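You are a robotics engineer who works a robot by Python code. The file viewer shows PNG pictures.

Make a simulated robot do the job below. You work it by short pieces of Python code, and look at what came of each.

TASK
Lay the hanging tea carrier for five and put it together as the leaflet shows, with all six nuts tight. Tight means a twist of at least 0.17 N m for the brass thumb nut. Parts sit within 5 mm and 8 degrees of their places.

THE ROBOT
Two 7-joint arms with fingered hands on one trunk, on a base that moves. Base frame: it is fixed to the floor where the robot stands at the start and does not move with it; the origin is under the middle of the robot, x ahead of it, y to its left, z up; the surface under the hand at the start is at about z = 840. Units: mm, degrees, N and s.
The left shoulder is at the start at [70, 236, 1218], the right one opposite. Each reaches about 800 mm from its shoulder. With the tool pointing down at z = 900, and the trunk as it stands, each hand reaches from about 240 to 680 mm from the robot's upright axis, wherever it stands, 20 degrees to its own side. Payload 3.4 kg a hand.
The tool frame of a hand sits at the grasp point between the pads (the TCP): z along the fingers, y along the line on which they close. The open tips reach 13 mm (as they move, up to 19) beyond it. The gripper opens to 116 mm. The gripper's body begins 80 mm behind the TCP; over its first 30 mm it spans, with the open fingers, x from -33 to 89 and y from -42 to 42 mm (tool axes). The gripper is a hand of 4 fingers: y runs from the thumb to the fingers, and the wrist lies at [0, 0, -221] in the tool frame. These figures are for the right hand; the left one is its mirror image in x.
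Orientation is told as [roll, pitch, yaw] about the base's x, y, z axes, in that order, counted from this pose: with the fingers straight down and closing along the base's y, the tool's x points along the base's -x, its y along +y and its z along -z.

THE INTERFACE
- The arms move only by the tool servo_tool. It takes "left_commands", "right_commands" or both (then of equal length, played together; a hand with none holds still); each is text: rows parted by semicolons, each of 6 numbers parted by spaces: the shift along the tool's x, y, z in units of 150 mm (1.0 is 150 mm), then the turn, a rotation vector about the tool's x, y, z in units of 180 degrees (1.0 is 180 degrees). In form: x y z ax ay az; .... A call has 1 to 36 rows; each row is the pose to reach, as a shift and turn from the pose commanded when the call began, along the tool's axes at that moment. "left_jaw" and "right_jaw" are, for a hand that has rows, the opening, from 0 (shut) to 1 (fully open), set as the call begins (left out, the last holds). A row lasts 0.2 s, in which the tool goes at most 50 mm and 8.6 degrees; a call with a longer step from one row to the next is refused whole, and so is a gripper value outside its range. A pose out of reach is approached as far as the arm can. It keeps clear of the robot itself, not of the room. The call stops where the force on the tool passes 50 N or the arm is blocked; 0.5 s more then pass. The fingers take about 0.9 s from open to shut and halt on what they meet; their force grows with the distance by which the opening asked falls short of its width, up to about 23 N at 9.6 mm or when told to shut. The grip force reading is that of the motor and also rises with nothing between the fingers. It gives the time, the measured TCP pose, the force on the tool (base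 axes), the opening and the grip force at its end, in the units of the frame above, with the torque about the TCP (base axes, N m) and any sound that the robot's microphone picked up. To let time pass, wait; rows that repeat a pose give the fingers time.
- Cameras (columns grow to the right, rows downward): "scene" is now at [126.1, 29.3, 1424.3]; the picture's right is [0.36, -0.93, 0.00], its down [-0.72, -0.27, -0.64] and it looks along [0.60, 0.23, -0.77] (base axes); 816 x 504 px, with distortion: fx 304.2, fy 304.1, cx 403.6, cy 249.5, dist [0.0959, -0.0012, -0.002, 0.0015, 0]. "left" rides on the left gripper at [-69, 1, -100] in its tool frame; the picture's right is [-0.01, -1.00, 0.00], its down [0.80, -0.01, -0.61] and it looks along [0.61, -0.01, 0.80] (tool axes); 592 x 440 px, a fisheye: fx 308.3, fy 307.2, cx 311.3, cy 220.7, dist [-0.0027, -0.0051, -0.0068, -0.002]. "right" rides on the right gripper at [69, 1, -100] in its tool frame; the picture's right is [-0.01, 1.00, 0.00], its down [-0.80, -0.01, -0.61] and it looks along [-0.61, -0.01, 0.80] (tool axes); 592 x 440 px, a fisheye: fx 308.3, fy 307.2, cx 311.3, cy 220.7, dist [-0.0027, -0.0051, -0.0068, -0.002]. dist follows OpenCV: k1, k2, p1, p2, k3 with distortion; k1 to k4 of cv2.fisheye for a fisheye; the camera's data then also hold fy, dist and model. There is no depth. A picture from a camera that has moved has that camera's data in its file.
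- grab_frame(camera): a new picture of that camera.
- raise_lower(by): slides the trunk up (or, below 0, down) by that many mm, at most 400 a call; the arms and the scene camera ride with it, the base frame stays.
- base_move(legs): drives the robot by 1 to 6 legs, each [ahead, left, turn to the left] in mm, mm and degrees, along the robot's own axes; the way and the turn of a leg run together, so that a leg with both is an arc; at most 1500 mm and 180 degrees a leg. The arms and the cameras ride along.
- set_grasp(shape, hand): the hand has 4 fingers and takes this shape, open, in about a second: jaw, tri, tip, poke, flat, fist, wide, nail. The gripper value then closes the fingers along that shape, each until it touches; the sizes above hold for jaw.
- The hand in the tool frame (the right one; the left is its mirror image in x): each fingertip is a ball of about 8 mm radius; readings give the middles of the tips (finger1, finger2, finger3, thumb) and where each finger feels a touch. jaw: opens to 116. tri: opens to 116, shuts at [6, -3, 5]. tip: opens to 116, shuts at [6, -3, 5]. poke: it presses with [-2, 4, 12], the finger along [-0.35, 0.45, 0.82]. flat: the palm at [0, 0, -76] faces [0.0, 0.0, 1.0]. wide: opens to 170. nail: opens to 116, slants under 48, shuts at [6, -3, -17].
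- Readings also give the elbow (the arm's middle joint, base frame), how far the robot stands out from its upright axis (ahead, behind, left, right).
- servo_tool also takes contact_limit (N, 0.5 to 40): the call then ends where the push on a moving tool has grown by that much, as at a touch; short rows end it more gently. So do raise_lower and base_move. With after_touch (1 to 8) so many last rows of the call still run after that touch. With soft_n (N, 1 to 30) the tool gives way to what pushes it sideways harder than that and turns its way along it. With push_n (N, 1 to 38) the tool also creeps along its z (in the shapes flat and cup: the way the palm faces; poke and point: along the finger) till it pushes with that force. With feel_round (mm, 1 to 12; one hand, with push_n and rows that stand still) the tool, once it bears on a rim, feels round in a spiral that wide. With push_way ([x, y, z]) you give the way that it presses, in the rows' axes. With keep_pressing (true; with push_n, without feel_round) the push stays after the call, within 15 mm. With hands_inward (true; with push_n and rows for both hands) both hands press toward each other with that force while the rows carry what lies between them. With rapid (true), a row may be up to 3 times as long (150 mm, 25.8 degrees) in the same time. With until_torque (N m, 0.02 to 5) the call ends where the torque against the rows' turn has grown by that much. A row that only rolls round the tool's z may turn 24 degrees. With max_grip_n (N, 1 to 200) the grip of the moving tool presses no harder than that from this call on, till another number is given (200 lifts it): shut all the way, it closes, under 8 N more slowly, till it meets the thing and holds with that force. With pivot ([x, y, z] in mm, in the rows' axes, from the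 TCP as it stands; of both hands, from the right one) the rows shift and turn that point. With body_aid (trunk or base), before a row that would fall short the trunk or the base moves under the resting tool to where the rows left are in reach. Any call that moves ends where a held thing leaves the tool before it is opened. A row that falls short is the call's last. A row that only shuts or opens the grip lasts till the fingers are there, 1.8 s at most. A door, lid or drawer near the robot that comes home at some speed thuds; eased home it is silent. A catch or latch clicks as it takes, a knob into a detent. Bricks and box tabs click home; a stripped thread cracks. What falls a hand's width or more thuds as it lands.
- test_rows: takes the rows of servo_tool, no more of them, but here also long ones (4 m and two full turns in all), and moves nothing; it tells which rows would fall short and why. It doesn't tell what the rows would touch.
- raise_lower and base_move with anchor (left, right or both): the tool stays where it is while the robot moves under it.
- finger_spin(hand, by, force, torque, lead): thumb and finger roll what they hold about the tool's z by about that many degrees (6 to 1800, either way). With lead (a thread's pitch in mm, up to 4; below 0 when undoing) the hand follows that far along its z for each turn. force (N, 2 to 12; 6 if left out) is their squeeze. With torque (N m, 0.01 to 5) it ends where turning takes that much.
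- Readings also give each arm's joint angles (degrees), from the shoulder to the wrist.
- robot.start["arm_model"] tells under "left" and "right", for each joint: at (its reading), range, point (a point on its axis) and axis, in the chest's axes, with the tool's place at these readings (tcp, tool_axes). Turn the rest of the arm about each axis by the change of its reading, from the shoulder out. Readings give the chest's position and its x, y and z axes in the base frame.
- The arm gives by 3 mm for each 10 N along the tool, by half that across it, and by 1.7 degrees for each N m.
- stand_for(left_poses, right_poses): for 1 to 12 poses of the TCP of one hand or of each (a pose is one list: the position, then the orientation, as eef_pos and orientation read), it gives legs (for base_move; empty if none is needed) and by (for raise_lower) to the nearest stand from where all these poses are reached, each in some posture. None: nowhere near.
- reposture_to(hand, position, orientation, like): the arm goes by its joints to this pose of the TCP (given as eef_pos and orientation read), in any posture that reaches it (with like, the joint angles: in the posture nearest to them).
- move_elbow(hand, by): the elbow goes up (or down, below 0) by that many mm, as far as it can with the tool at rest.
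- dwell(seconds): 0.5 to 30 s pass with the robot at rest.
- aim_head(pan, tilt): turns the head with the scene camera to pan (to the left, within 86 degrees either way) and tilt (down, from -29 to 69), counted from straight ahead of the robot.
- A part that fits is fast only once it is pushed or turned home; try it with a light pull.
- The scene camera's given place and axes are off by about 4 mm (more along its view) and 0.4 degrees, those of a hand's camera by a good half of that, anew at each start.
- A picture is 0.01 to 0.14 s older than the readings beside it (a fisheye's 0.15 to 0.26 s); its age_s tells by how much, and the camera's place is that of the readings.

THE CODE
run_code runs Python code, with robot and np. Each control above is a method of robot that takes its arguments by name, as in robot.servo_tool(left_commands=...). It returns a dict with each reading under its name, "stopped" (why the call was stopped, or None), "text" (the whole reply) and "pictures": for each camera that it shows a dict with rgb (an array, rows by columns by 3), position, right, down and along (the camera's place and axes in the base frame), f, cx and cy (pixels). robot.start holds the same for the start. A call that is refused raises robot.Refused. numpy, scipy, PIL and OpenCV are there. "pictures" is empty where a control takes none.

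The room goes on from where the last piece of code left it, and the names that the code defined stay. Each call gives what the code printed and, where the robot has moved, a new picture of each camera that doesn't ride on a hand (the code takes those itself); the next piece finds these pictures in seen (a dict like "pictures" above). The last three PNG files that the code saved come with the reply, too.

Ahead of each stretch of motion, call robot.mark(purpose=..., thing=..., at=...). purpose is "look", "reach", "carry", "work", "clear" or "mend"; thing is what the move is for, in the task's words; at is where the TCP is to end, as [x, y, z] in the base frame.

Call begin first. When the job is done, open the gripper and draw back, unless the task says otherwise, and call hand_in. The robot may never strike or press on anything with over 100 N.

Request:
begin()

```text
The code runs in /workdir/runs/start0.
time: 0.0
left_eef_pos: [347.8, 324.5, 1123.0]
left_orientation: [0.0, 0.0, 0.0]
left_ft_force: [0.4, -0.7, -0.3]
left_wrist_torque: [0.0, -0.03, 0.03]
left_grip_width: 116.0
left_finger_force: 0.1
left_shape: jaw
left_fingertips: [[-19.4, 65.7, 4.6], [19.1, 66.1, 5.3], [19.3, -66.0, 4.5], [-19.7, -65.4, 5.0]]
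left_joint angles: [64.9, 79.9, -37.1, 125.9, -76.4, 115.1, -43.0]
left_elbow: [138.6, 500.9, 1212.2]
right_eef_pos: [473.9, -26.1, 1152.1]
right_orientation: [-0.1, 0.0, -0.1]
right_ft_force: [0.1, -0.2, -0.1]
right_wrist_torque: [-0.02, 0.01, 0.02]
right_grip_width: 116.0
right_finger_force: 0.0
right_shape: jaw
right_fingertips: [[18.6, 66.5, 5.6], [-18.8, 66.0, 5.0], [-18.7, -65.9, 5.5], [18.5, -66.3, 4.4]]
right_joint angles: [93.2, 12.9, -65.6, 80.5, 88.8, -115.3, -22.0]
right_elbow: [342.6, -271.0, 1249.0]
trunk travel left (down, up): [-725.0, 215.0]
robot x, y, heading: [-1.3, -2.0, -0.1]
stands out: [520.0, 263.0, 574.0, 343.0]
chest position: [3.5, 1.7, 1219.0]
chest axes: [[1.0, 0.0, -0.0025], [0.0, 1.0, -0.0012], [0.0025, 0.0012, 1.0]]
head pan, tilt: [20.8, 50.3]
at 0 s; pictures: scene
```

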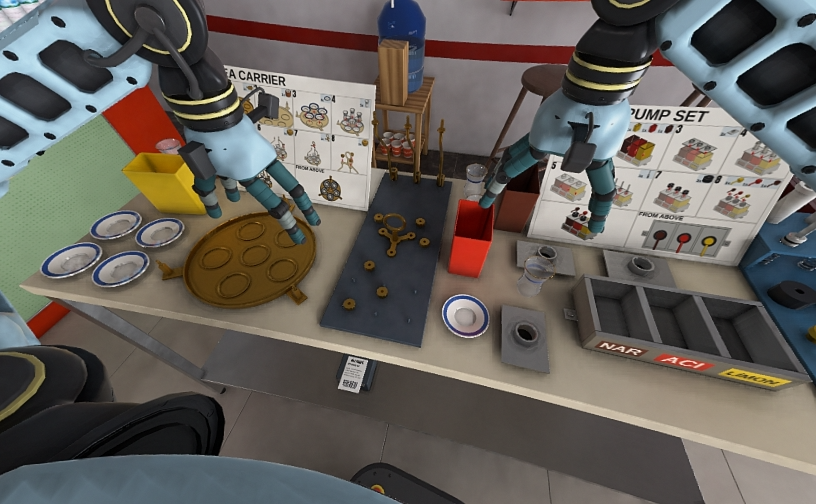

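```python
from PIL import Image
import cv2, os, json
print(robot.start.keys())
print(robot.start['arm_model'])
def save(p,name,scale=1,crop=None):
    im=Image.fromarray(np.asarray(p['rgb']).astype(np.uint8))
    if crop: im=im.crop(crop)
    if scale!=1: im=im.resize((int(im.width*scale),int(im.height*scale)),Image.LANCZOS)
    im.save(name)
for c in ['scene','left','right']:
    r=robot.grab_frame(camera=c)
    p=r['pictures'][c]
    print({k:v for k,v in p.items() if k!='rgb'})
    save(p,c+'.png',2)
print(r['text'])
print(os.getcwd())
```

```text
dict_keys(['stopped', 'text', 'time', 'left_eef_pos', 'left_orientation', 'left_ft_force', 'left_wrist_torque', 'left_grip_width', 'left_finger_force', 'left_shape', 'left_fingertips', 'left_joint angles', 'left_elbow', 'right_eef_pos', 'right_orientation', 'right_ft_force', 'right_wrist_torque', 'right_grip_width', 'right_finger_force', 'right_shape', 'right_fingertips', 'right_joint angles', 'right_elbow', 'trunk travel left (down, up)', 'robot x, y, heading', 'stands out', 'chest position', 'chest axes', 'head pan, tilt', 'pictures', 'arm_model'])
{'left': {'at': [64.88, 79.89, -37.13, 125.85, -76.39, 115.06, -43.03], 'range': [[-66.0, 170.0], [-23.0, 147.0], [-147.0, 147.0], [2.0, 144.0], [-164.0, 164.0], [-115.0, 115.0], [-172.0, 172.0]], 'point': [[66.9, 167.7, 0.5], [66.9, 234.6, 0.6], [80.0, 315.4, -5.4], [135.5, 500.8, -5.9], [213.8, 457.5, 41.6], [340.9, 320.7, 129.3], [341.2, 320.8, 74.3]], 'axis': [[0.0, -1.0, -0.0012], [0.4222, -0.0011, 0.9065], [-0.1591, -0.9846, 0.0729], [0.4566, -0.1389, -0.8788], [-0.6162, 0.663, -0.425], [0.7311, 0.6822, 0.0043], [-0.0042, -0.0018, 1.0]], 'slides': [False, False, False, False, False, False, False], 'tcp': [341.9, 321.1, -92.1], 'tool_axes': [[-1.0, 0.0002, -0.0042], [0.0002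, 1.0, 0.0018], [0.0042, 0.0018, -1.0]]}, 'right': {'at': [93.21, 12.9, -65.56, 80.5, 88.84, -115.26, -21.99], 'range': [[-66.0, 170.0], [-23.0, 147.0], [-147.0, 147.0], [2.0, 144.0], [-164.0, 164.0], [-115.0, 115.0], [-172.0, 172.0]], 'point': [[66.9, -170.7, 0.1], [66.9, -237.6, 0.0], [146.7, -255.9, 4.6], [338.2, -273.2, 27.7], [397.5, -202.4, 69.0], [467.1, -29.4, 157.6], [467.3, -29.4, 102.6]], 'axis': [[0.0, -1.0, -0.0012], [0.0585, 0.0012, -0.9983], [0.9731, -0.2233, 0.0567], [-0.1454, -0.4044, 0.903], [0.3369, 0.8379, 0.4295], [0.9271, -0.3747, 0.0039], [0.0047, 0.0014, -1.0]], 'slides': [False, False, False, False, False, False, False], 'tcp': [468.1, -29.1, -63.8], 'tool_axes': [[-1.0, 0.0003, -0.0047], [0.0003, 1.0, 0.0014], [0.0047, 0.0014, -1.0]]}}
{'position': array([ 126.1,   29.3, 1424.3]), 'right': array([ 3.557e-01, -9.346e-01,  2.000e-04]), 'down': array([-0.7206, -0.2744, -0.6368]), 'along': array([ 0.5952,  0.2263, -0.771 ]), 'f': 304.2, 'cx': 403.6, 'cy': 249.5, 'fy': 304.1, 'dist': array([ 0.0959, -0.0012, -0.002 ,  0.0015,  0.    ]), 'model': 'radial', 'age_s': 0.019}
{'position': array([ 416.2,  324.8, 1223.7]), 'right': array([ 0.0078, -1.    ,  0.0016]), 'down': array([-0.7935, -0.0052,  0.6085]), 'along': array([-0.6085, -0.006 , -0.7935]), 'f': 308.3, 'cx': 311.3, 'cy': 220.7, 'fy': 307.2, 'dist': array([-0.0027, -0.0051, -0.0068, -0.002 ]), 'model': 'fisheye', 'age_s': 0.218}
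{'position': array([ 404.8,  -25.2, 1252.4]), 'right': array([ 9.4e-03,  1.0e+00, -7.0e-04]), 'down': array([ 0.795 , -0.0071,  0.6066]), 'along': array([ 0.6066, -0.0062, -0.795 ]), 'f': 308.3, 'cx': 311.3, 'cy': 220.7, 'fy': 307.2, 'dist': array([-0.0027, -0.0051, -0.0068, -0.002 ]), 'model': 'fisheye', 'age_s': 0.231}
taken
/workdir/runs/start0
at 0 s; pictures: scene.png, left.png, right.png
```

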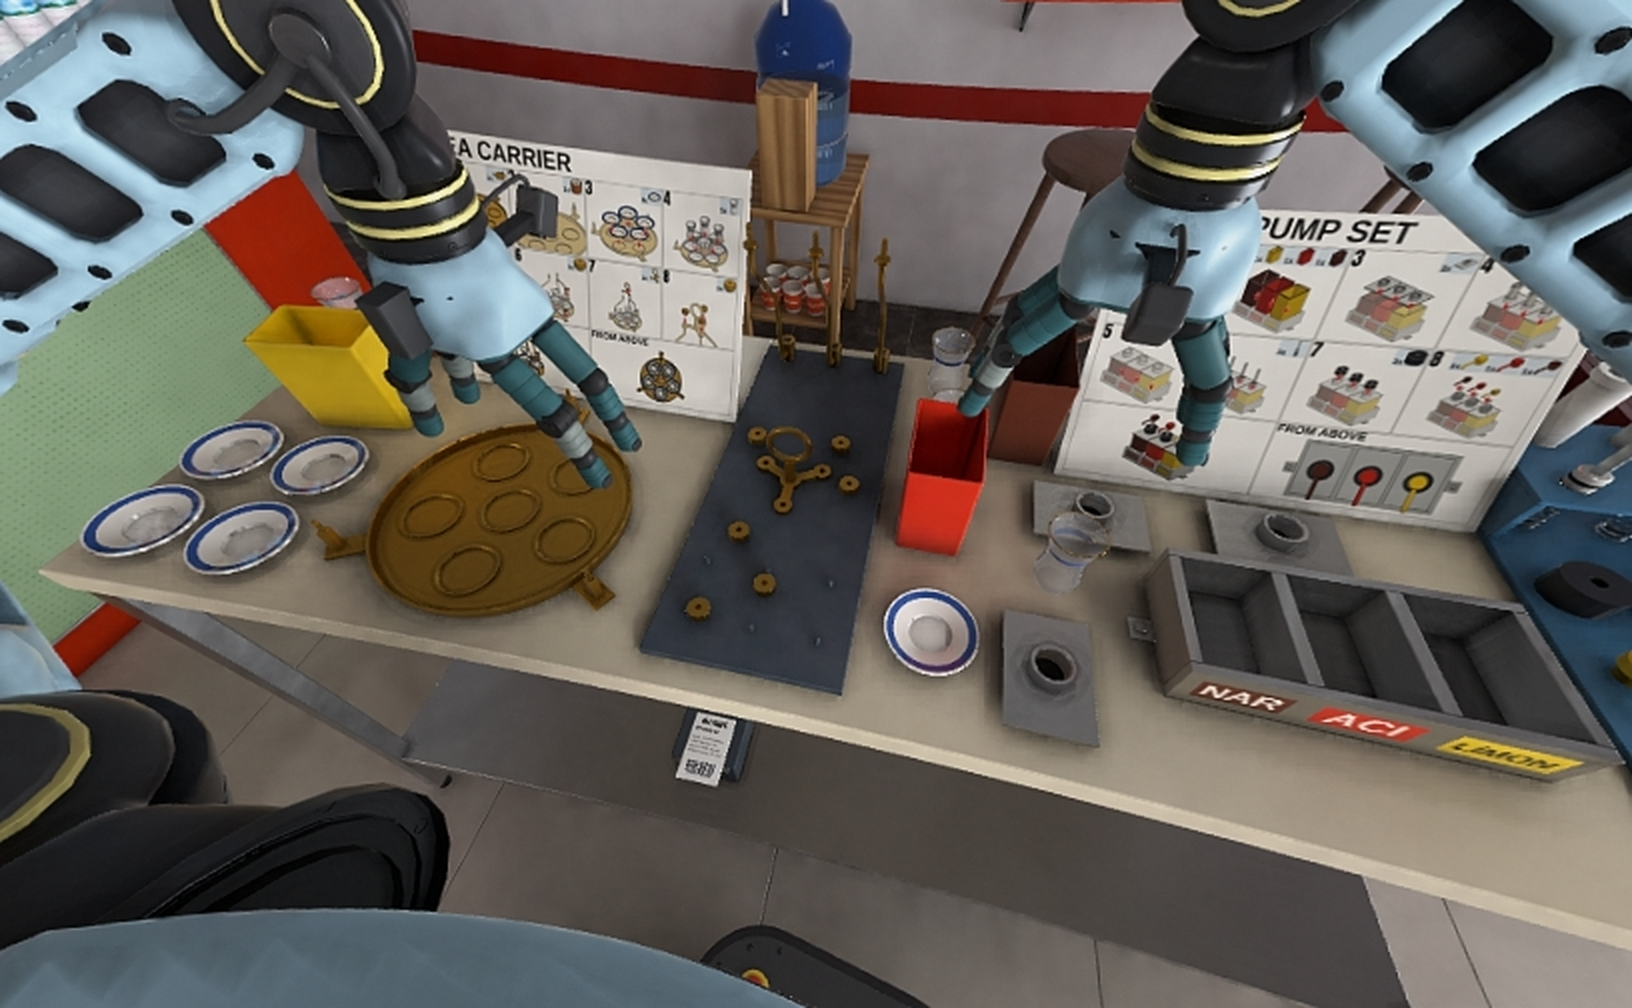

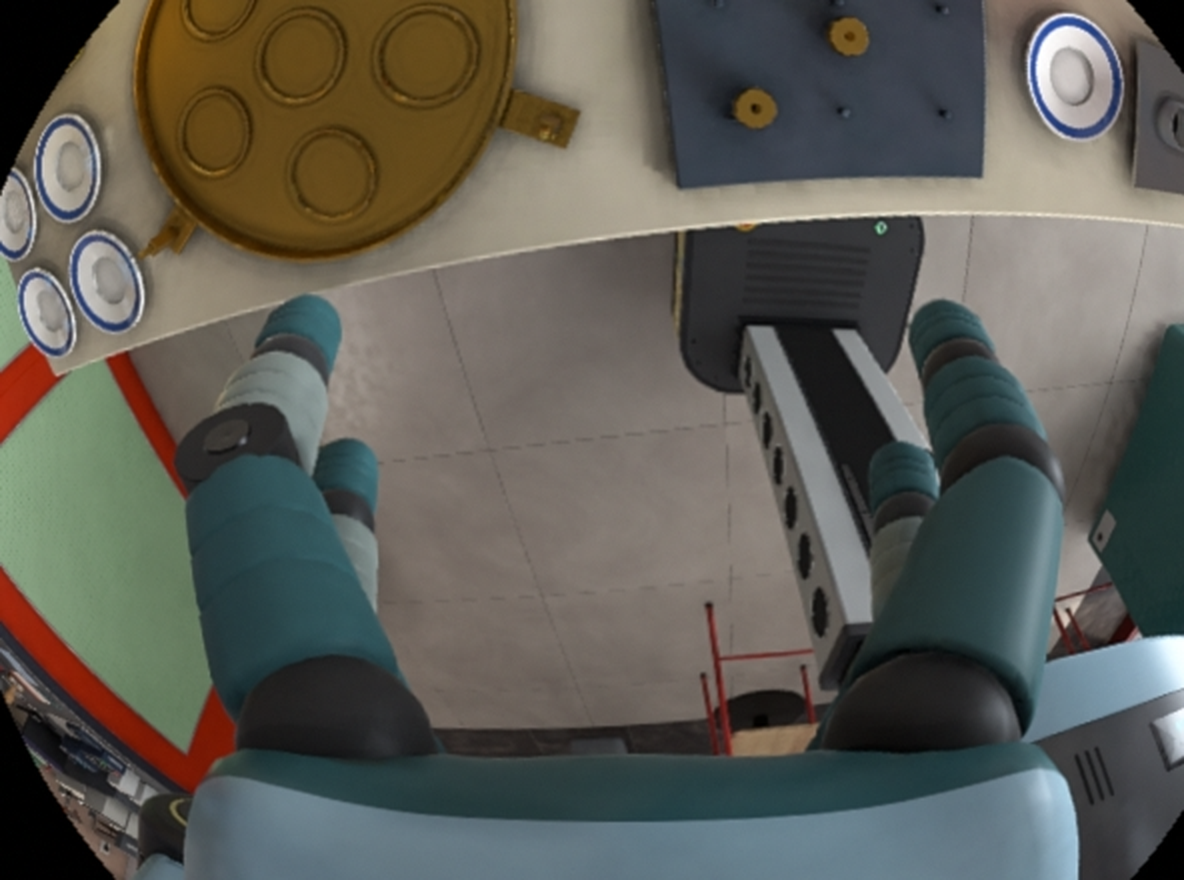

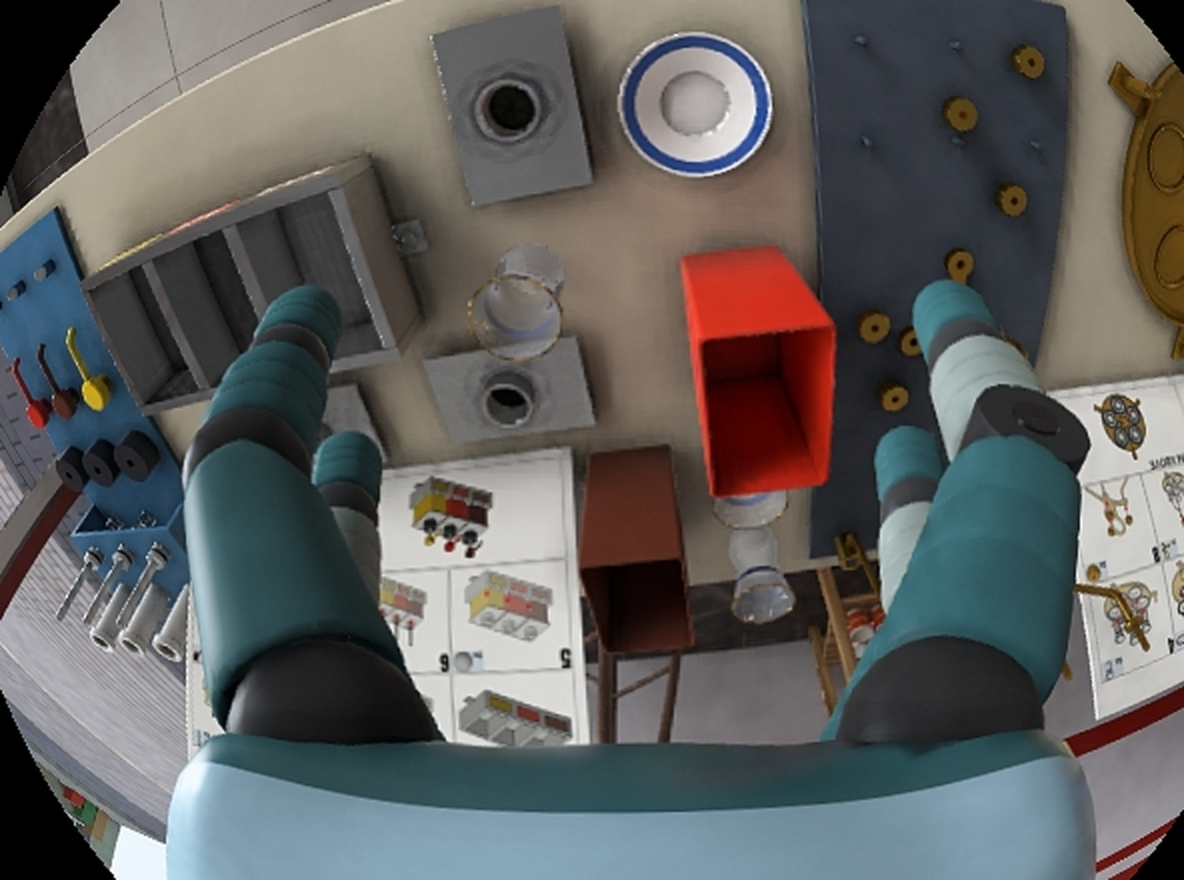

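```python
from scipy.spatial.transform import Rotation as Rot
import time
np.set_printoptions(precision=1,suppress=True,linewidth=160)
def grab(c):
    return robot.grab_frame(camera=c)['pictures'][c]
def camR(p):
    return np.array([p['right'],p['down'],p['along']],float)  # rows
def K(p): return np.array([[p['f'],0,p['cx']],[0,p.get('fy',p['f']),p['cy']],[0,0,1.]])
def ray(p,uv):
    uv=np.array(uv,float).reshape(-1,1,2)
    if p['model']=='fisheye':
        x=(uv[:,0,0]-p['cx'])/p['f']; y=(uv[:,0,1]-p['cy'])/p['fy']
        td=np.hypot(x,y); th=td.copy(); k=p['dist']
        for _ in range(20):
            f=th*(1+k[0]*th**2+k[1]*th**4+k[2]*th**6+k[3]*th**8)-td
            df=1+3*k[0]*th**2+5*k[1]*th**4+7*k[2]*th**6+9*k[3]*th**8
            th-=f/df
        s=np.sin(th)/np.maximum(td,1e-9)
        d=np.stack([x*s,y*s,np.cos(th)],1)
    else:
        n=cv2.undistortPointsIter(uv,K(p),np.array(p['dist'],float),None,None,(cv2.TERM_CRITERIA_COUNT|cv2.TERM_CRITERIA_EPS,100,1e-9))[:,0]
        d=np.c_[n,np.ones(len(n))]
    d=d@camR(p)
    d/=np.linalg.norm(d,axis=1)[:,None]
    return d
def onz(p,uv,z):
    d=ray(p,uv); o=np.array(p['position'],float)
    t=(z-o[2])/d[:,2]
    r=o+d*t[:,None]
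    return r[0] if len(r)==1 else r
def proj(p,X):
    X=np.array(X,float).reshape(-1,3)
    c=(X-np.array(p['position'],float))@camR(p).T
    if p['model']=='fisheye':
        r=np.hypot(c[:,0],c[:,1]); th=np.arctan2(r,c[:,2]); k=p['dist']
        td=th*(1+k[0]*th**2+k[1]*th**4+k[2]*th**6+k[3]*th**8)
        s=td/np.maximum(r,1e-9)
        return np.stack([p['f']*c[:,0]*s+p['cx'],p['fy']*c[:,1]*s+p['cy']],1)
    x=c[:,0]/c[:,2]; y=c[:,1]/c[:,2]; k1,k2,p1,p2,k3=p['dist']
    r2=x*x+y*y; rad=1+k1*r2+k2*r2*r2+k3*r2**3
    xd=x*rad+2*p1*x*y+p2*(r2+2*x*x); yd=y*rad+p1*(r2+2*y*y)+2*p2*x*y
    return np.stack([p['f']*xd+p['cx'],p['fy']*yd+p['cy']],1)
def tri(*obs):
    A=np.zeros((3,3)); b=np.zeros(3)
    for p,uv in obs:
        d=ray(p,uv)[0]; M=np.eye(3)-np.outer(d,d); A+=M; b+=M@np.array(p['position'],float)
    X=np.linalg.solve(A,b)
    res=[float(np.linalg.norm(np.cross(ray(p,uv)[0],X-np.array(p['position'],float)))) for p,uv in obs]
    return X,np.round(res,1)
def zoom(p,box,scale,name,grid=10,marks=None,gamma=1.0):
    x0,y0,x1,y1=box
    a=np.asarray(p['rgb']).astype(np.uint8)
    if gamma!=1: a=(255*(a/255.)**gamma).astype(np.uint8)
    im=cv2.resize(np.ascontiguousarray(a[y0:y1,x0:x1]),None,fx=scale,fy=scale,interpolation=cv2.INTER_CUBIC)
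    if grid:
        for x in range((x0//grid+1)*grid,x1,grid):
            X=int((x-x0+0.5)*scale); cv2.line(im,(X,0),(X,8),(255,255,0),1); cv2.putText(im,str(x),(X-12,20),cv2.FONT_HERSHEY_SIMPLEX,0.38,(255,255,0),1)
        for y in range((y0//grid+1)*grid,y1,grid):
            Y=int((y-y0+0.5)*scale); cv2.line(im,(0,Y),(8,Y),(255,255,0),1); cv2.putText(im,str(y),(10,Y+4),cv2.FONT_HERSHEY_SIMPLEX,0.38,(255,255,0),1)
    if marks is not None:
        for u,v in np.array(marks).reshape(-1,2):
            cv2.circle(im,(int((u-x0+0.5)*scale),int((v-y0+0.5)*scale)),2,(0,255,0),-1)
    Image.fromarray(im).save(name)
    return im
def avg(c,n=6):
    ps=[grab(c) for _ in range(n)]
    p=dict(ps[-1]); p['rgb']=np.mean([np.asarray(q['rgb'],float) for q in ps],0)
    return p
S0=avg('scene'); L0=avg('left'); R0=avg('right')
zoom(S0,(210,55,390,220),7,'a.png',grid=20)
zoom(S0,(310,105,480,355),5,'b.png',grid=20)
zoom(S0,(20,130,330,320),5,'c.png',grid=20)
print(onz(S0,[(20,287),(816,475),(255,256),(465,315),(321,324),(421,347),(452,182),(385,174),(369,210),(71,260),(120,269),(116,225),(160,233)],840))
```

```text
[[ 203.8  896.7  840. ]
 [ 397.7 -483.6  840. ]
 [ 430.9  526.8  840. ]
 [ 456.1   16.8  840. ]
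 [ 331.1  288.7  840. ]
 [ 357.9   81.   840. ]
 [ 876.1  158.3  840. ]
 [ 840.8  363.   840. ]
 [ 676.1  341.4  840. ]
 [ 284.2  880.2  840. ]
 [ 299.6  768.4  840. ]
 [ 395.8  893.9  840. ]
 [ 411.4  781.5  840. ]]
at 0 s; pictures: a.png, b.png, c.png
```

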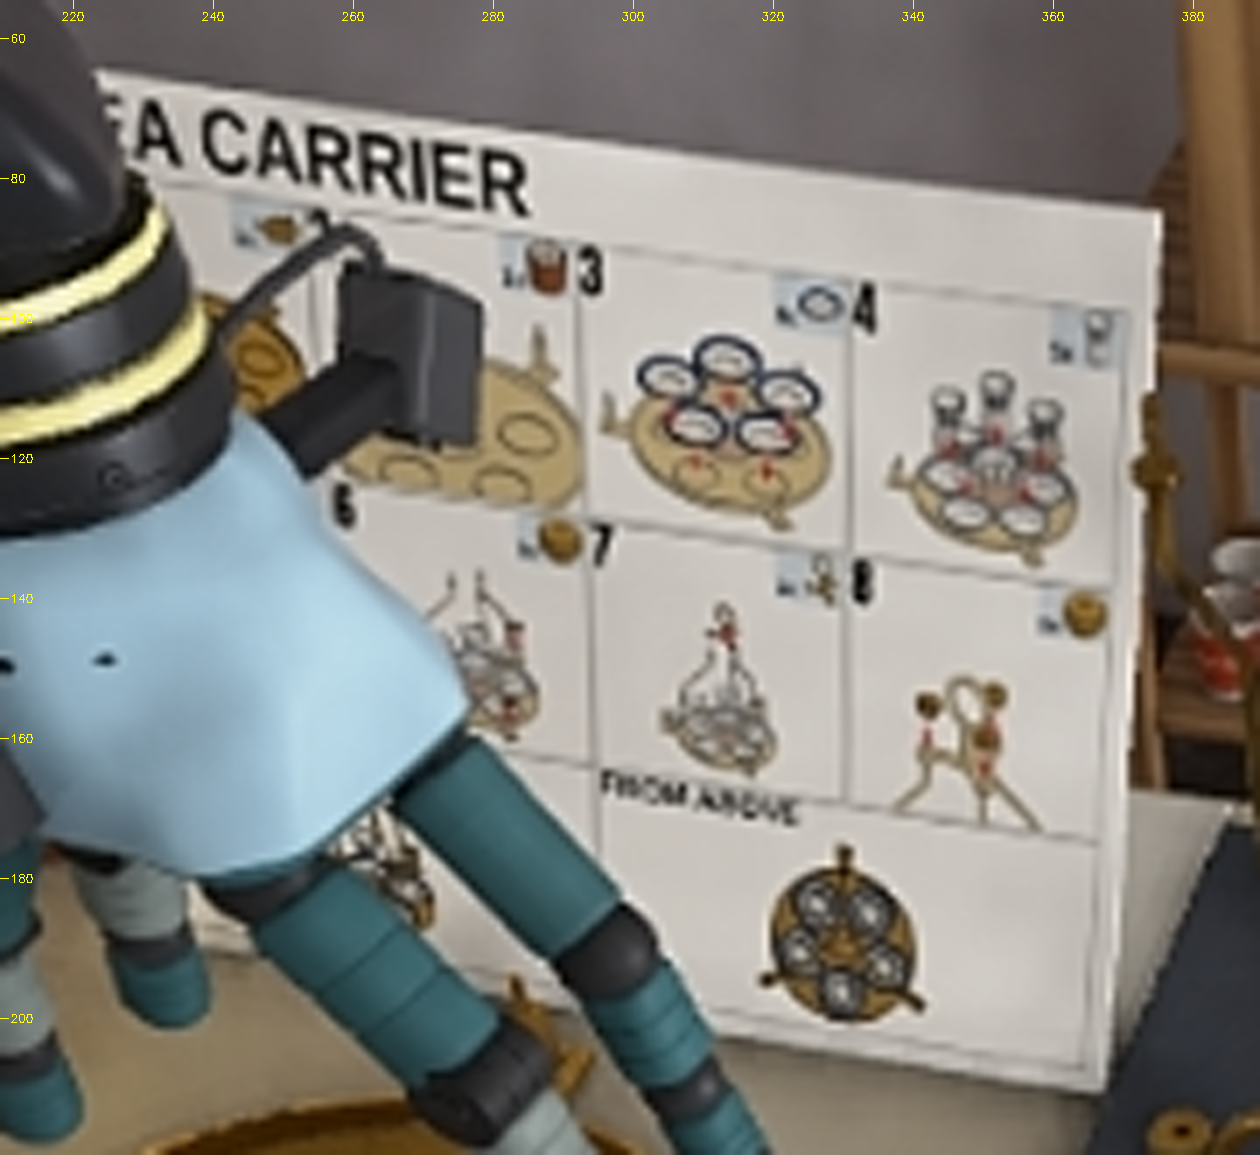

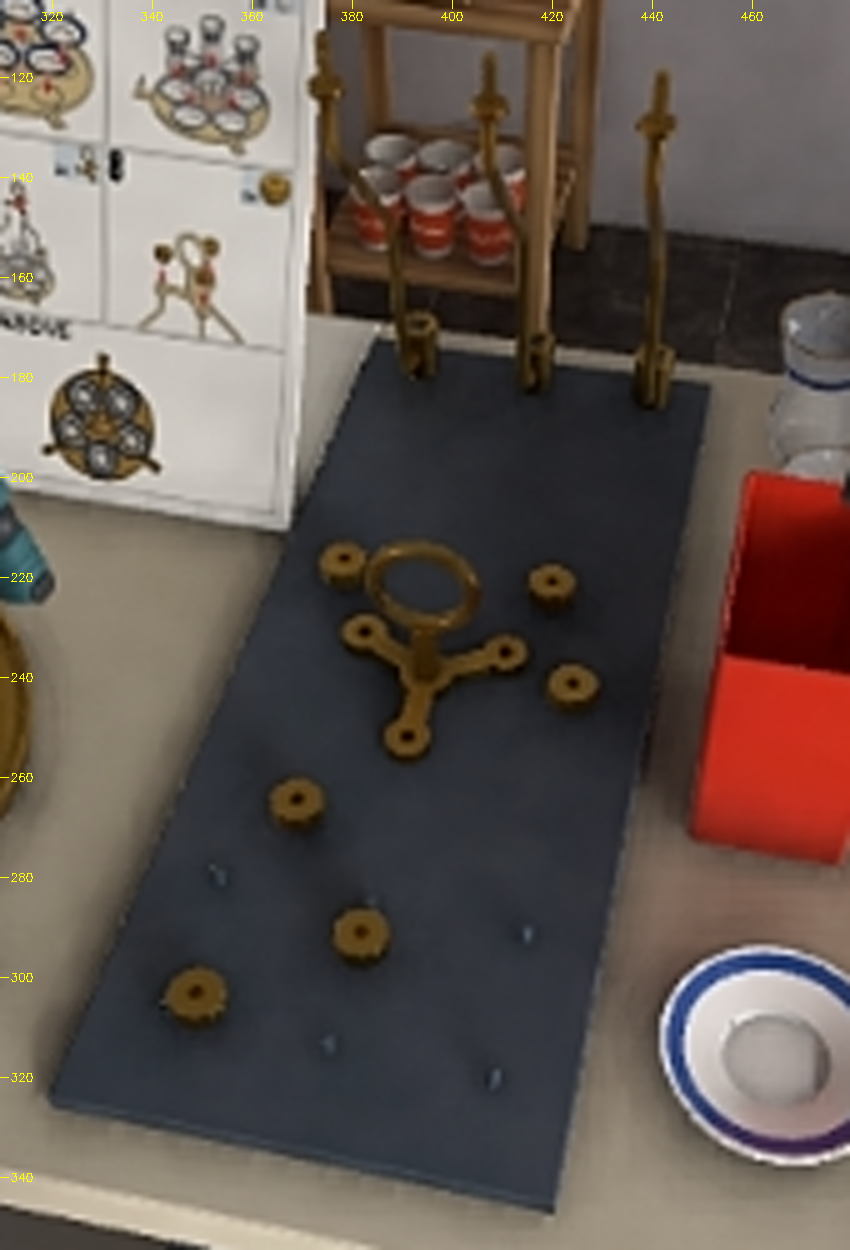

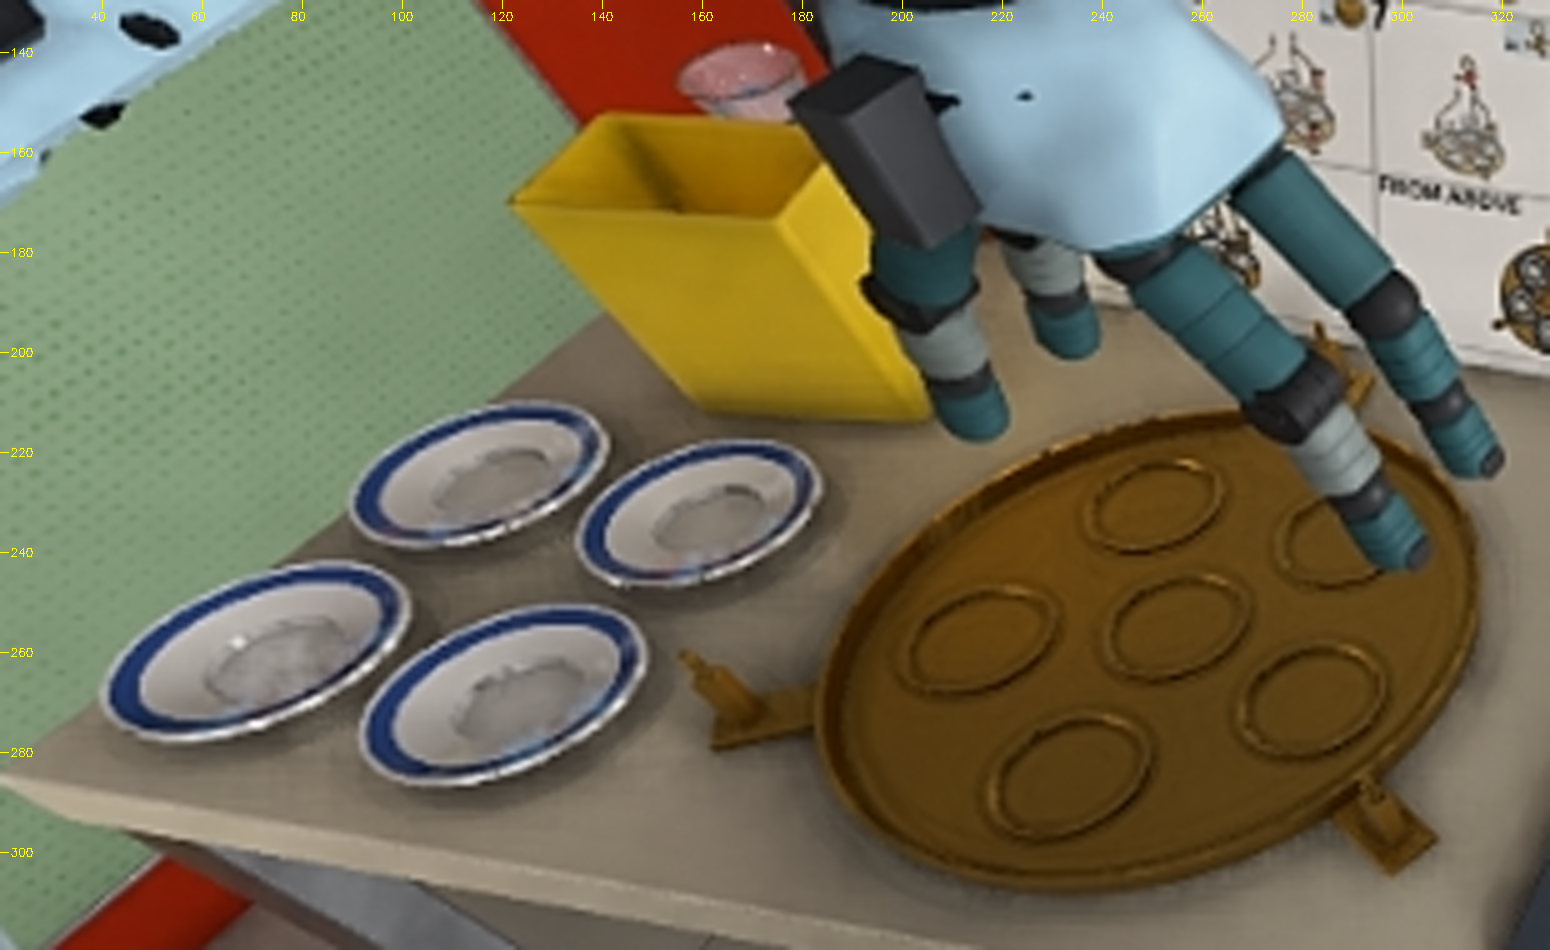

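```python
zoom(R0,(210,0,560,320),4,'a.png',grid=20)
zoom(L0,(0,0,320,200),5,'b.png',grid=20)
zoom(S0,(430,150,580,350),6,'c.png',grid=10)
```

```text
at 0 s; pictures: a.png, b.png, c.png
```

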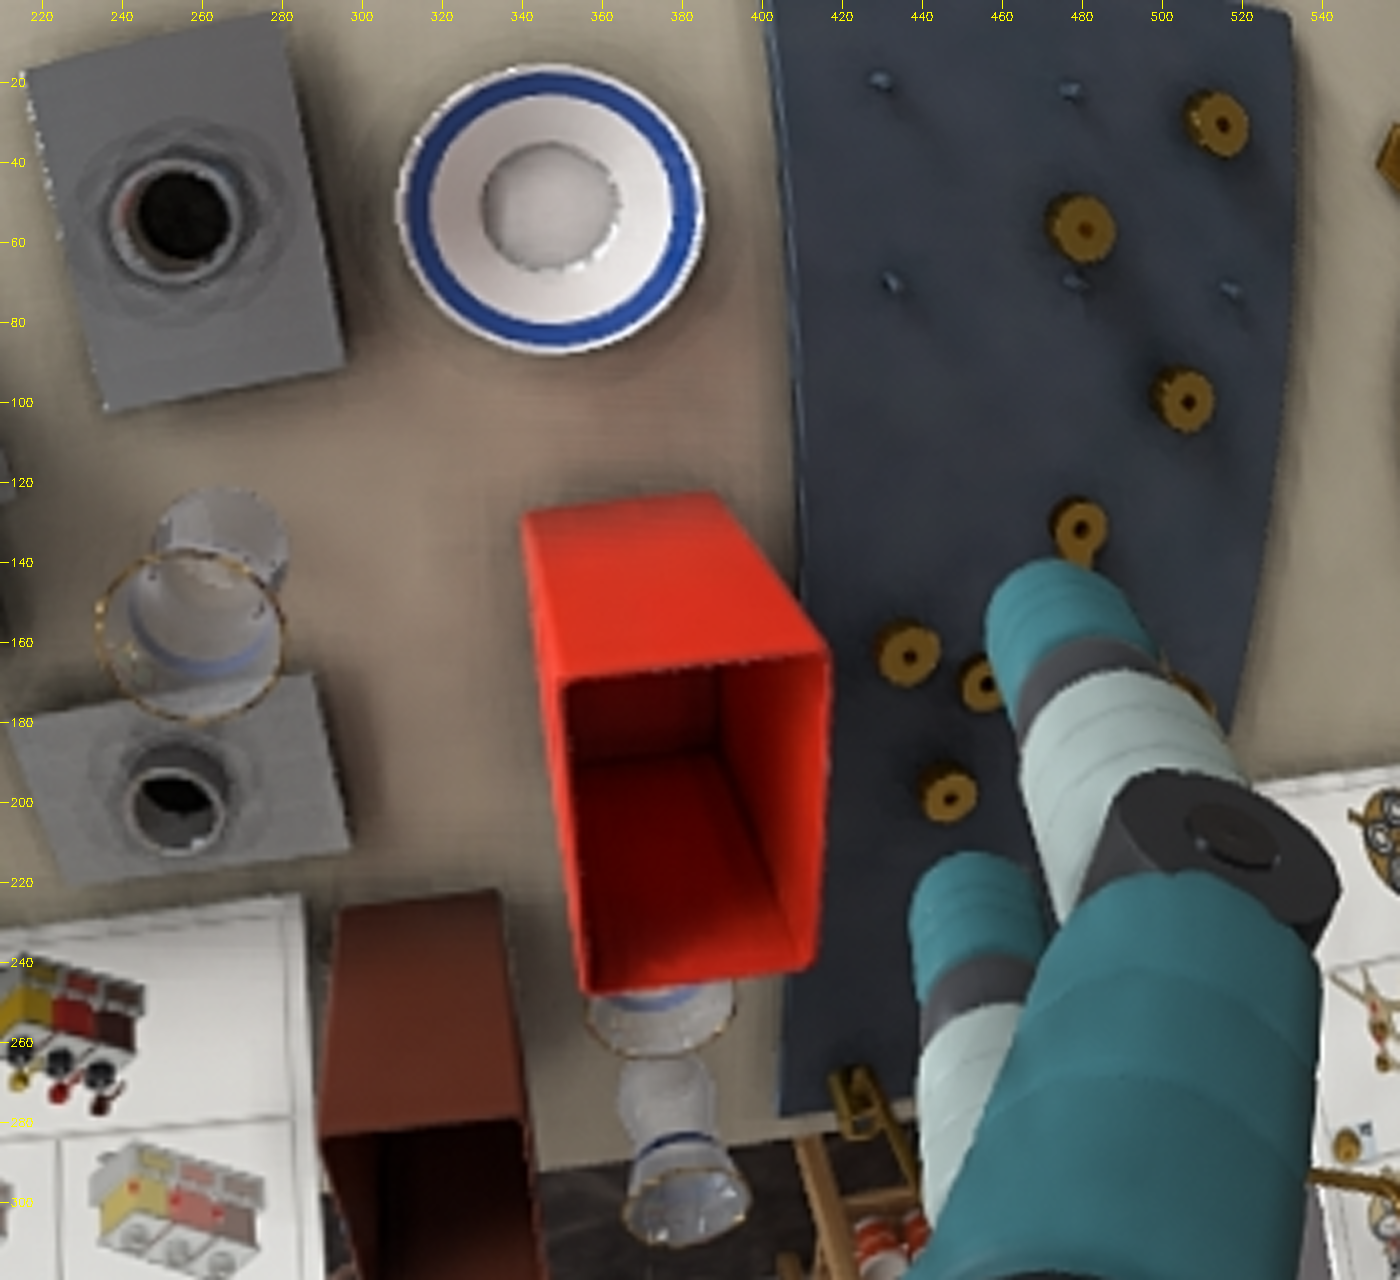

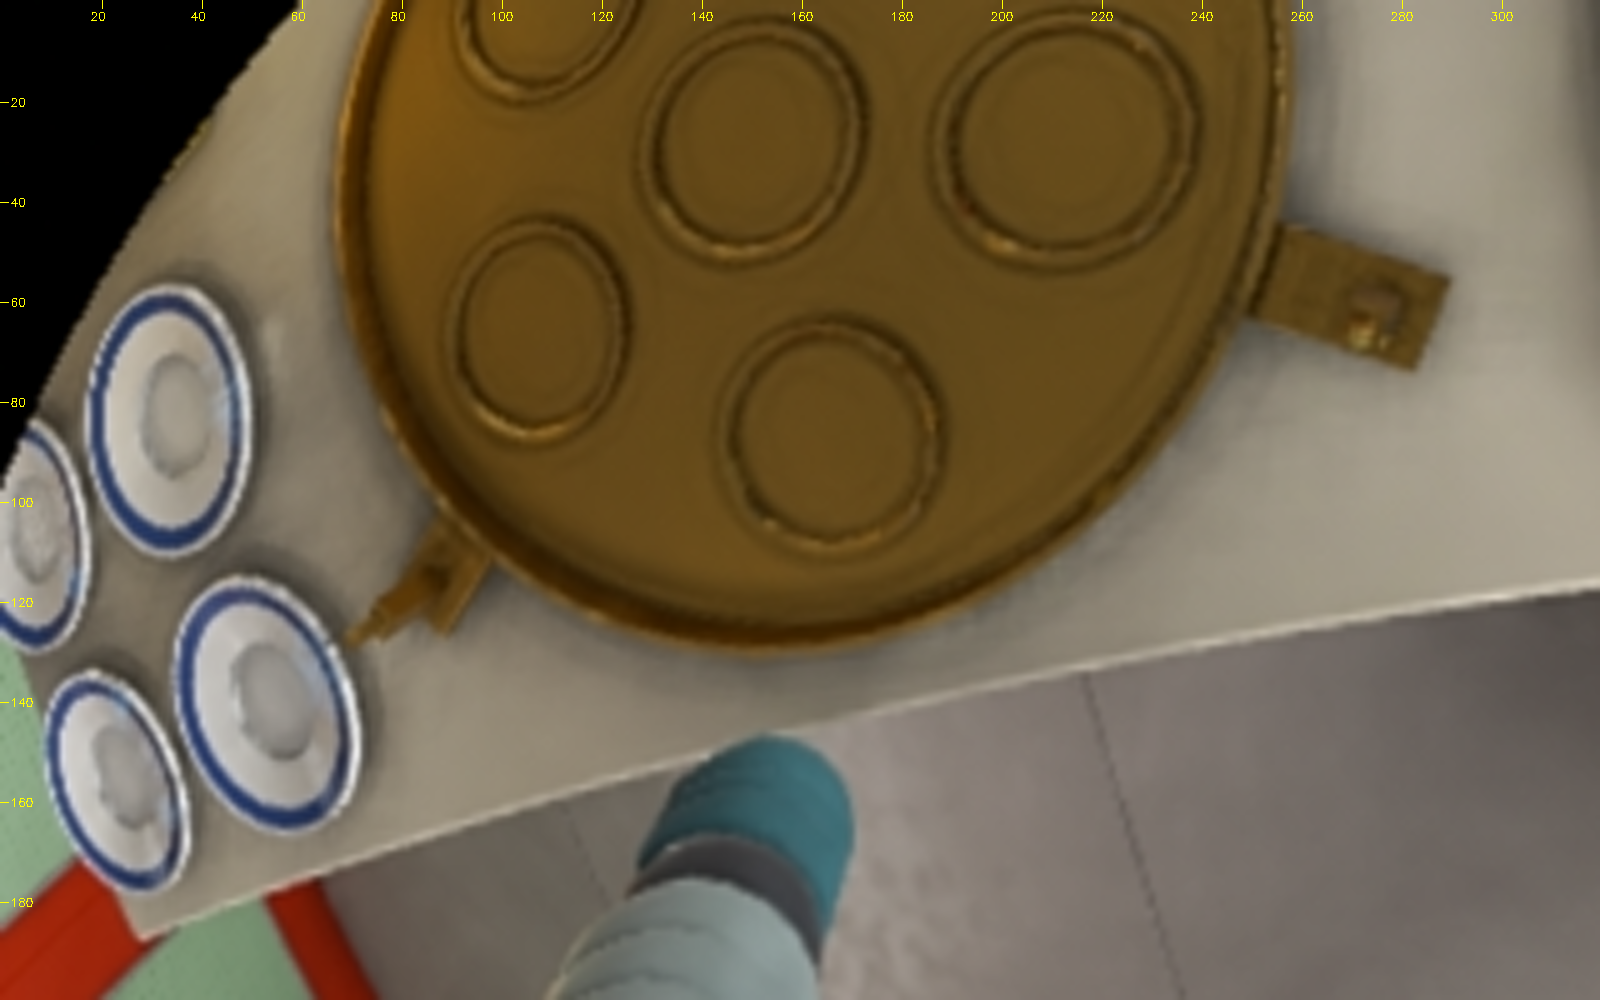

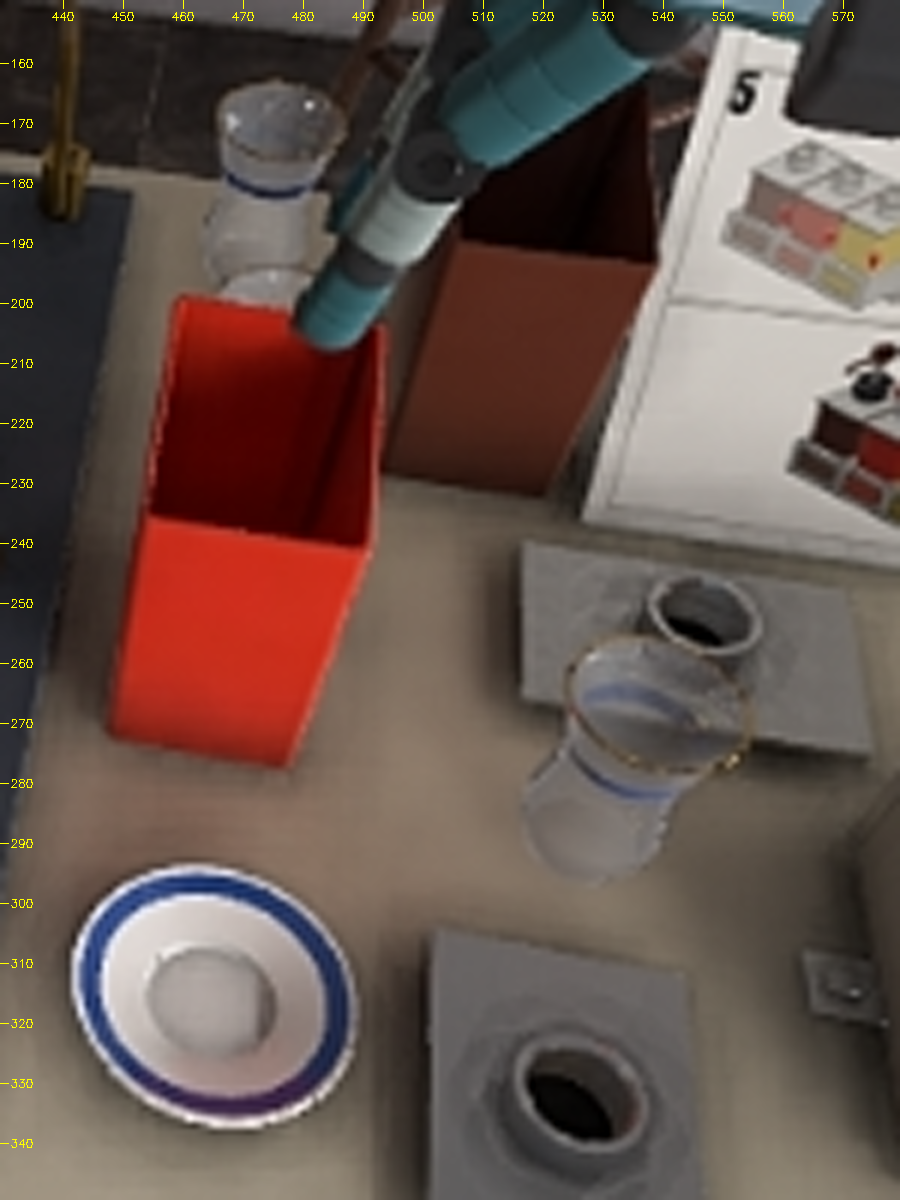

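```python
def z2p(box,scale,X,Y): return (box[0]+X/scale-0.5, box[1]+Y/scale-0.5)
ra=lambda X,Y: z2p((210,0),4,X,Y)
lb=lambda X,Y: z2p((0,0),5,X,Y)
sc=lambda X,Y: z2p((430,150),6,X,Y)
sb=lambda X,Y: z2p((310,105),5,X,Y)
sl=lambda X,Y: z2p((20,130),5,X,Y)
print('saucer',tri((R0,ra(550,208)),(S0,sc(214,997))))
print('saucer well',tri((R0,ra(551,207)),(S0,sc(211,1000))))
print('glass1 rim',tri((R0,ra(191,635)),(S0,sc(660,705))))
print('glass3 rim',tri((R0,ra(686,1208)),(S0,sc(282,121))))
print('red bin bottom',tri((R0,ra(524,513)),(S0,sc(290,768))),tri((R0,ra(713,493)),(S0,sc(110,735))))
print('red bin top',tri((R0,ra(563,680)),(S0,sc(372,550))),tri((R0,ra(830,652)),(S0,sc(148,515))),tri((R0,ra(812,967)),(S0,sc(175,296))))
print('brown top',tri((R0,ra(322,1135)),(S0,sc(657,265))),tri((R0,ra(522,1118)),(S0,sc(455,243))))
for n,a,b in [('nutA',(1223,125),(196,992)),('nutB',(1086,230),(361,932)),('nutC',(1189,402),(297,799)),('nutD',(910,657),(573,683)),('nutE',(951,799),(552,581)),('crown1',(1081,529),(408,736)),('crown2',(986,685),(507,651)),('pin',(880,80),(494,1078)),('pin',(892,283),(528,934))]:
    print(n,tri((R0,ra(*a)),(S0,sb(*b))))
for n,a,b in [('c',(752,142),(1177,627)),('r1',(1067,137),(1311,701)),('r2',(836,435),(1070,776)),('r3',(541,329),(979,640)),('tabcorner',(1415,371),(1394,875)),('tabcorner',(1451,277),(1437,839)),('stud',(348,643),(683,653)),('s1',(267,701),(504,695)),('s2',(169,420),(700,513)),('s3',(117,779),(257,653))]:
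    print(n,tri((L0,lb(*a)),(S0,sl(*b))))
print(onz(R0,[ra(395,208),ra(706,208),ra(550,64),ra(550,354)],856))
print(onz(R0,[ra(96,635),ra(286,635)],925))
```

```text
saucer (array([443.5,  17.2, 860.3]), array([0.6, 0.6]))
saucer well (array([443.4,  17.8, 857.8]), array([0.6, 0.6]))
glass1 rim (array([555.6, -89.6, 936.1]), array([1.1, 1.1]))
glass3 rim (array([826.6,  91. , 932.7]), array([0.9, 0.9]))
red bin bottom (array([549.6,  12.4, 853.9]), array([0.5, 0.5])) (array([541.2,  78.5, 852.1]), array([0.1, 0.1]))
red bin top (array([545.9,  10.6, 983.6]), array([1.2, 1.2])) (array([538.2,  80.2, 980.4]), array([0.6, 0.6])) (array([651.3,  99. , 974.3]), array([0.7, 0.7]))
brown top (array([698.4, -55.4, 996.9]), array([0.6, 0.6])) (array([712.8,   9.9, 977.5]), array([0.3, 0.3]))
nutA (array([379.1, 245.4, 872.9]), array([0.3, 0.3]))
nutB (array([429.1, 193.8, 873.2]), array([0.1, 0.1]))
nutC (array([482.9, 248.6, 873.2]), array([0.3, 0.3]))
nutD (array([591.5, 153.6, 875.1]), array([0.4, 0.4]))
nutE (array([652.9, 185.2, 874.9]), array([0.5, 0.5]))
crown1 (array([539.4, 217.7, 866.4]), array([0.6, 0.6]))
crown2 (array([605.9, 192.1, 867.5]), array([0.8, 0.8]))
pin (array([391.5, 120. , 862.6]), array([0.1, 0.1]))
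pin (array([459.1, 129.6, 863.5]), array([0.1, 0.1]))
c (array([429. , 523.1, 848.2]), array([0.9, 0.9]))
r1 (array([415.3, 440. , 846.6]), array([0.2, 0.2]))
r2 (array([345.1, 510.7, 847.3]), array([0.4, 0.4]))
r3 (array([391.4, 598.8, 848.5]), array([0.4, 0.4]))
tabcorner (array([350.7, 356.8, 844.3]), array([2.1, 2.1]))
tabcorner (array([373.4, 348.9, 843.1]), array([0.7, 0.7]))
stud (array([323.5, 656.5, 895.2]), array([0.5, 0.5]))
s1 (array([297.1, 751.8, 852.1]), array([1.2, 1.2]))
s2 (array([404.5, 761.2, 857.5]), array([0.7, 0.7]))
s3 (array([280.7, 862. , 851.2]), array([1., 1.]))
[[444.6 -29.6 856. ]
 [441.2  67.5 856. ]
 [396.9  17.5 856. ]
 [492.9  19.5 856. ]]
[[ 559.7 -119.7  925. ]
 [ 561.7  -62.5  925. ]]
at 0 s; pictures: none, as the robot has not moved
```

```python
zoom(S0,(0,260,816,504),2,'a.png',grid=40,gamma=0.6)
zoom(L0,(300,80,592,440),3,'b.png',grid=20,gamma=0.6)
for z in [0,100,150,200,250]:
    print(z,onz(S0,[(222,392),(205,377),(683,438),(352,480),(375,464),(460,503)],z))
for z in [100,200,300]:
    print(z,onz(L0,[(338,118),(458,108),(342,180),(452,185)],z))
```

```text
0 [[ 218.8  887.7    0. ]
 [ 243.6  999.1    0. ]
 [ 735.1 -864.9    0. ]
 [ 144.6  237.     0. ]
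 [ 214.   177.6    0. ]
 [ 225.9 -141.5    0. ]]
100 [[ 212.2  827.4  100. ]
 [ 235.4  931.   100. ]
 [ 692.4 -802.1  100. ]
 [ 143.3  222.4  100. ]
 [ 207.8  167.2  100. ]
 [ 218.9 -129.5  100. ]]
150 [[ 209.   797.3  150. ]
 [ 231.3  896.9  150. ]
 [ 671.  -770.7  150. ]
 [ 142.6  215.1  150. ]
 [ 204.8  162.   150. ]
 [ 215.4 -123.6  150. ]]
200 [[ 205.7  767.1  200. ]
 [ 227.1  862.9  200. ]
 [ 649.6 -739.3  200. ]
 [ 142.   207.8  200. ]
 [ 201.7  156.8  200. ]
 [ 211.9 -117.6  200. ]]
250 [[ 202.5  737.   250. ]
 [ 223.   828.8  250. ]
 [ 628.2 -707.9  250. ]
 [ 141.3  200.5  250. ]
 [ 198.6  151.6  250. ]
 [ 208.4 -111.6  250. ]]
100 [[  45.9  219.2  100. ]
 [ 125.2 -262.8  100. ]
 [-228.2  188.9  100. ]
 [-236.4 -320.6  100. ]]
200 [[  78.8  228.6  200. ]
 [ 151.1 -210.5  200. ]
 [-170.8  201.   200. ]
 [-178.3 -263.2  200. ]]
300 [[ 111.8  238.   300. ]
 [ 177.  -158.2  300. ]
 [-113.5  213.1  300. ]
 [-120.3 -205.8  300. ]]
at 0 s; pictures: a.png, b.png
```

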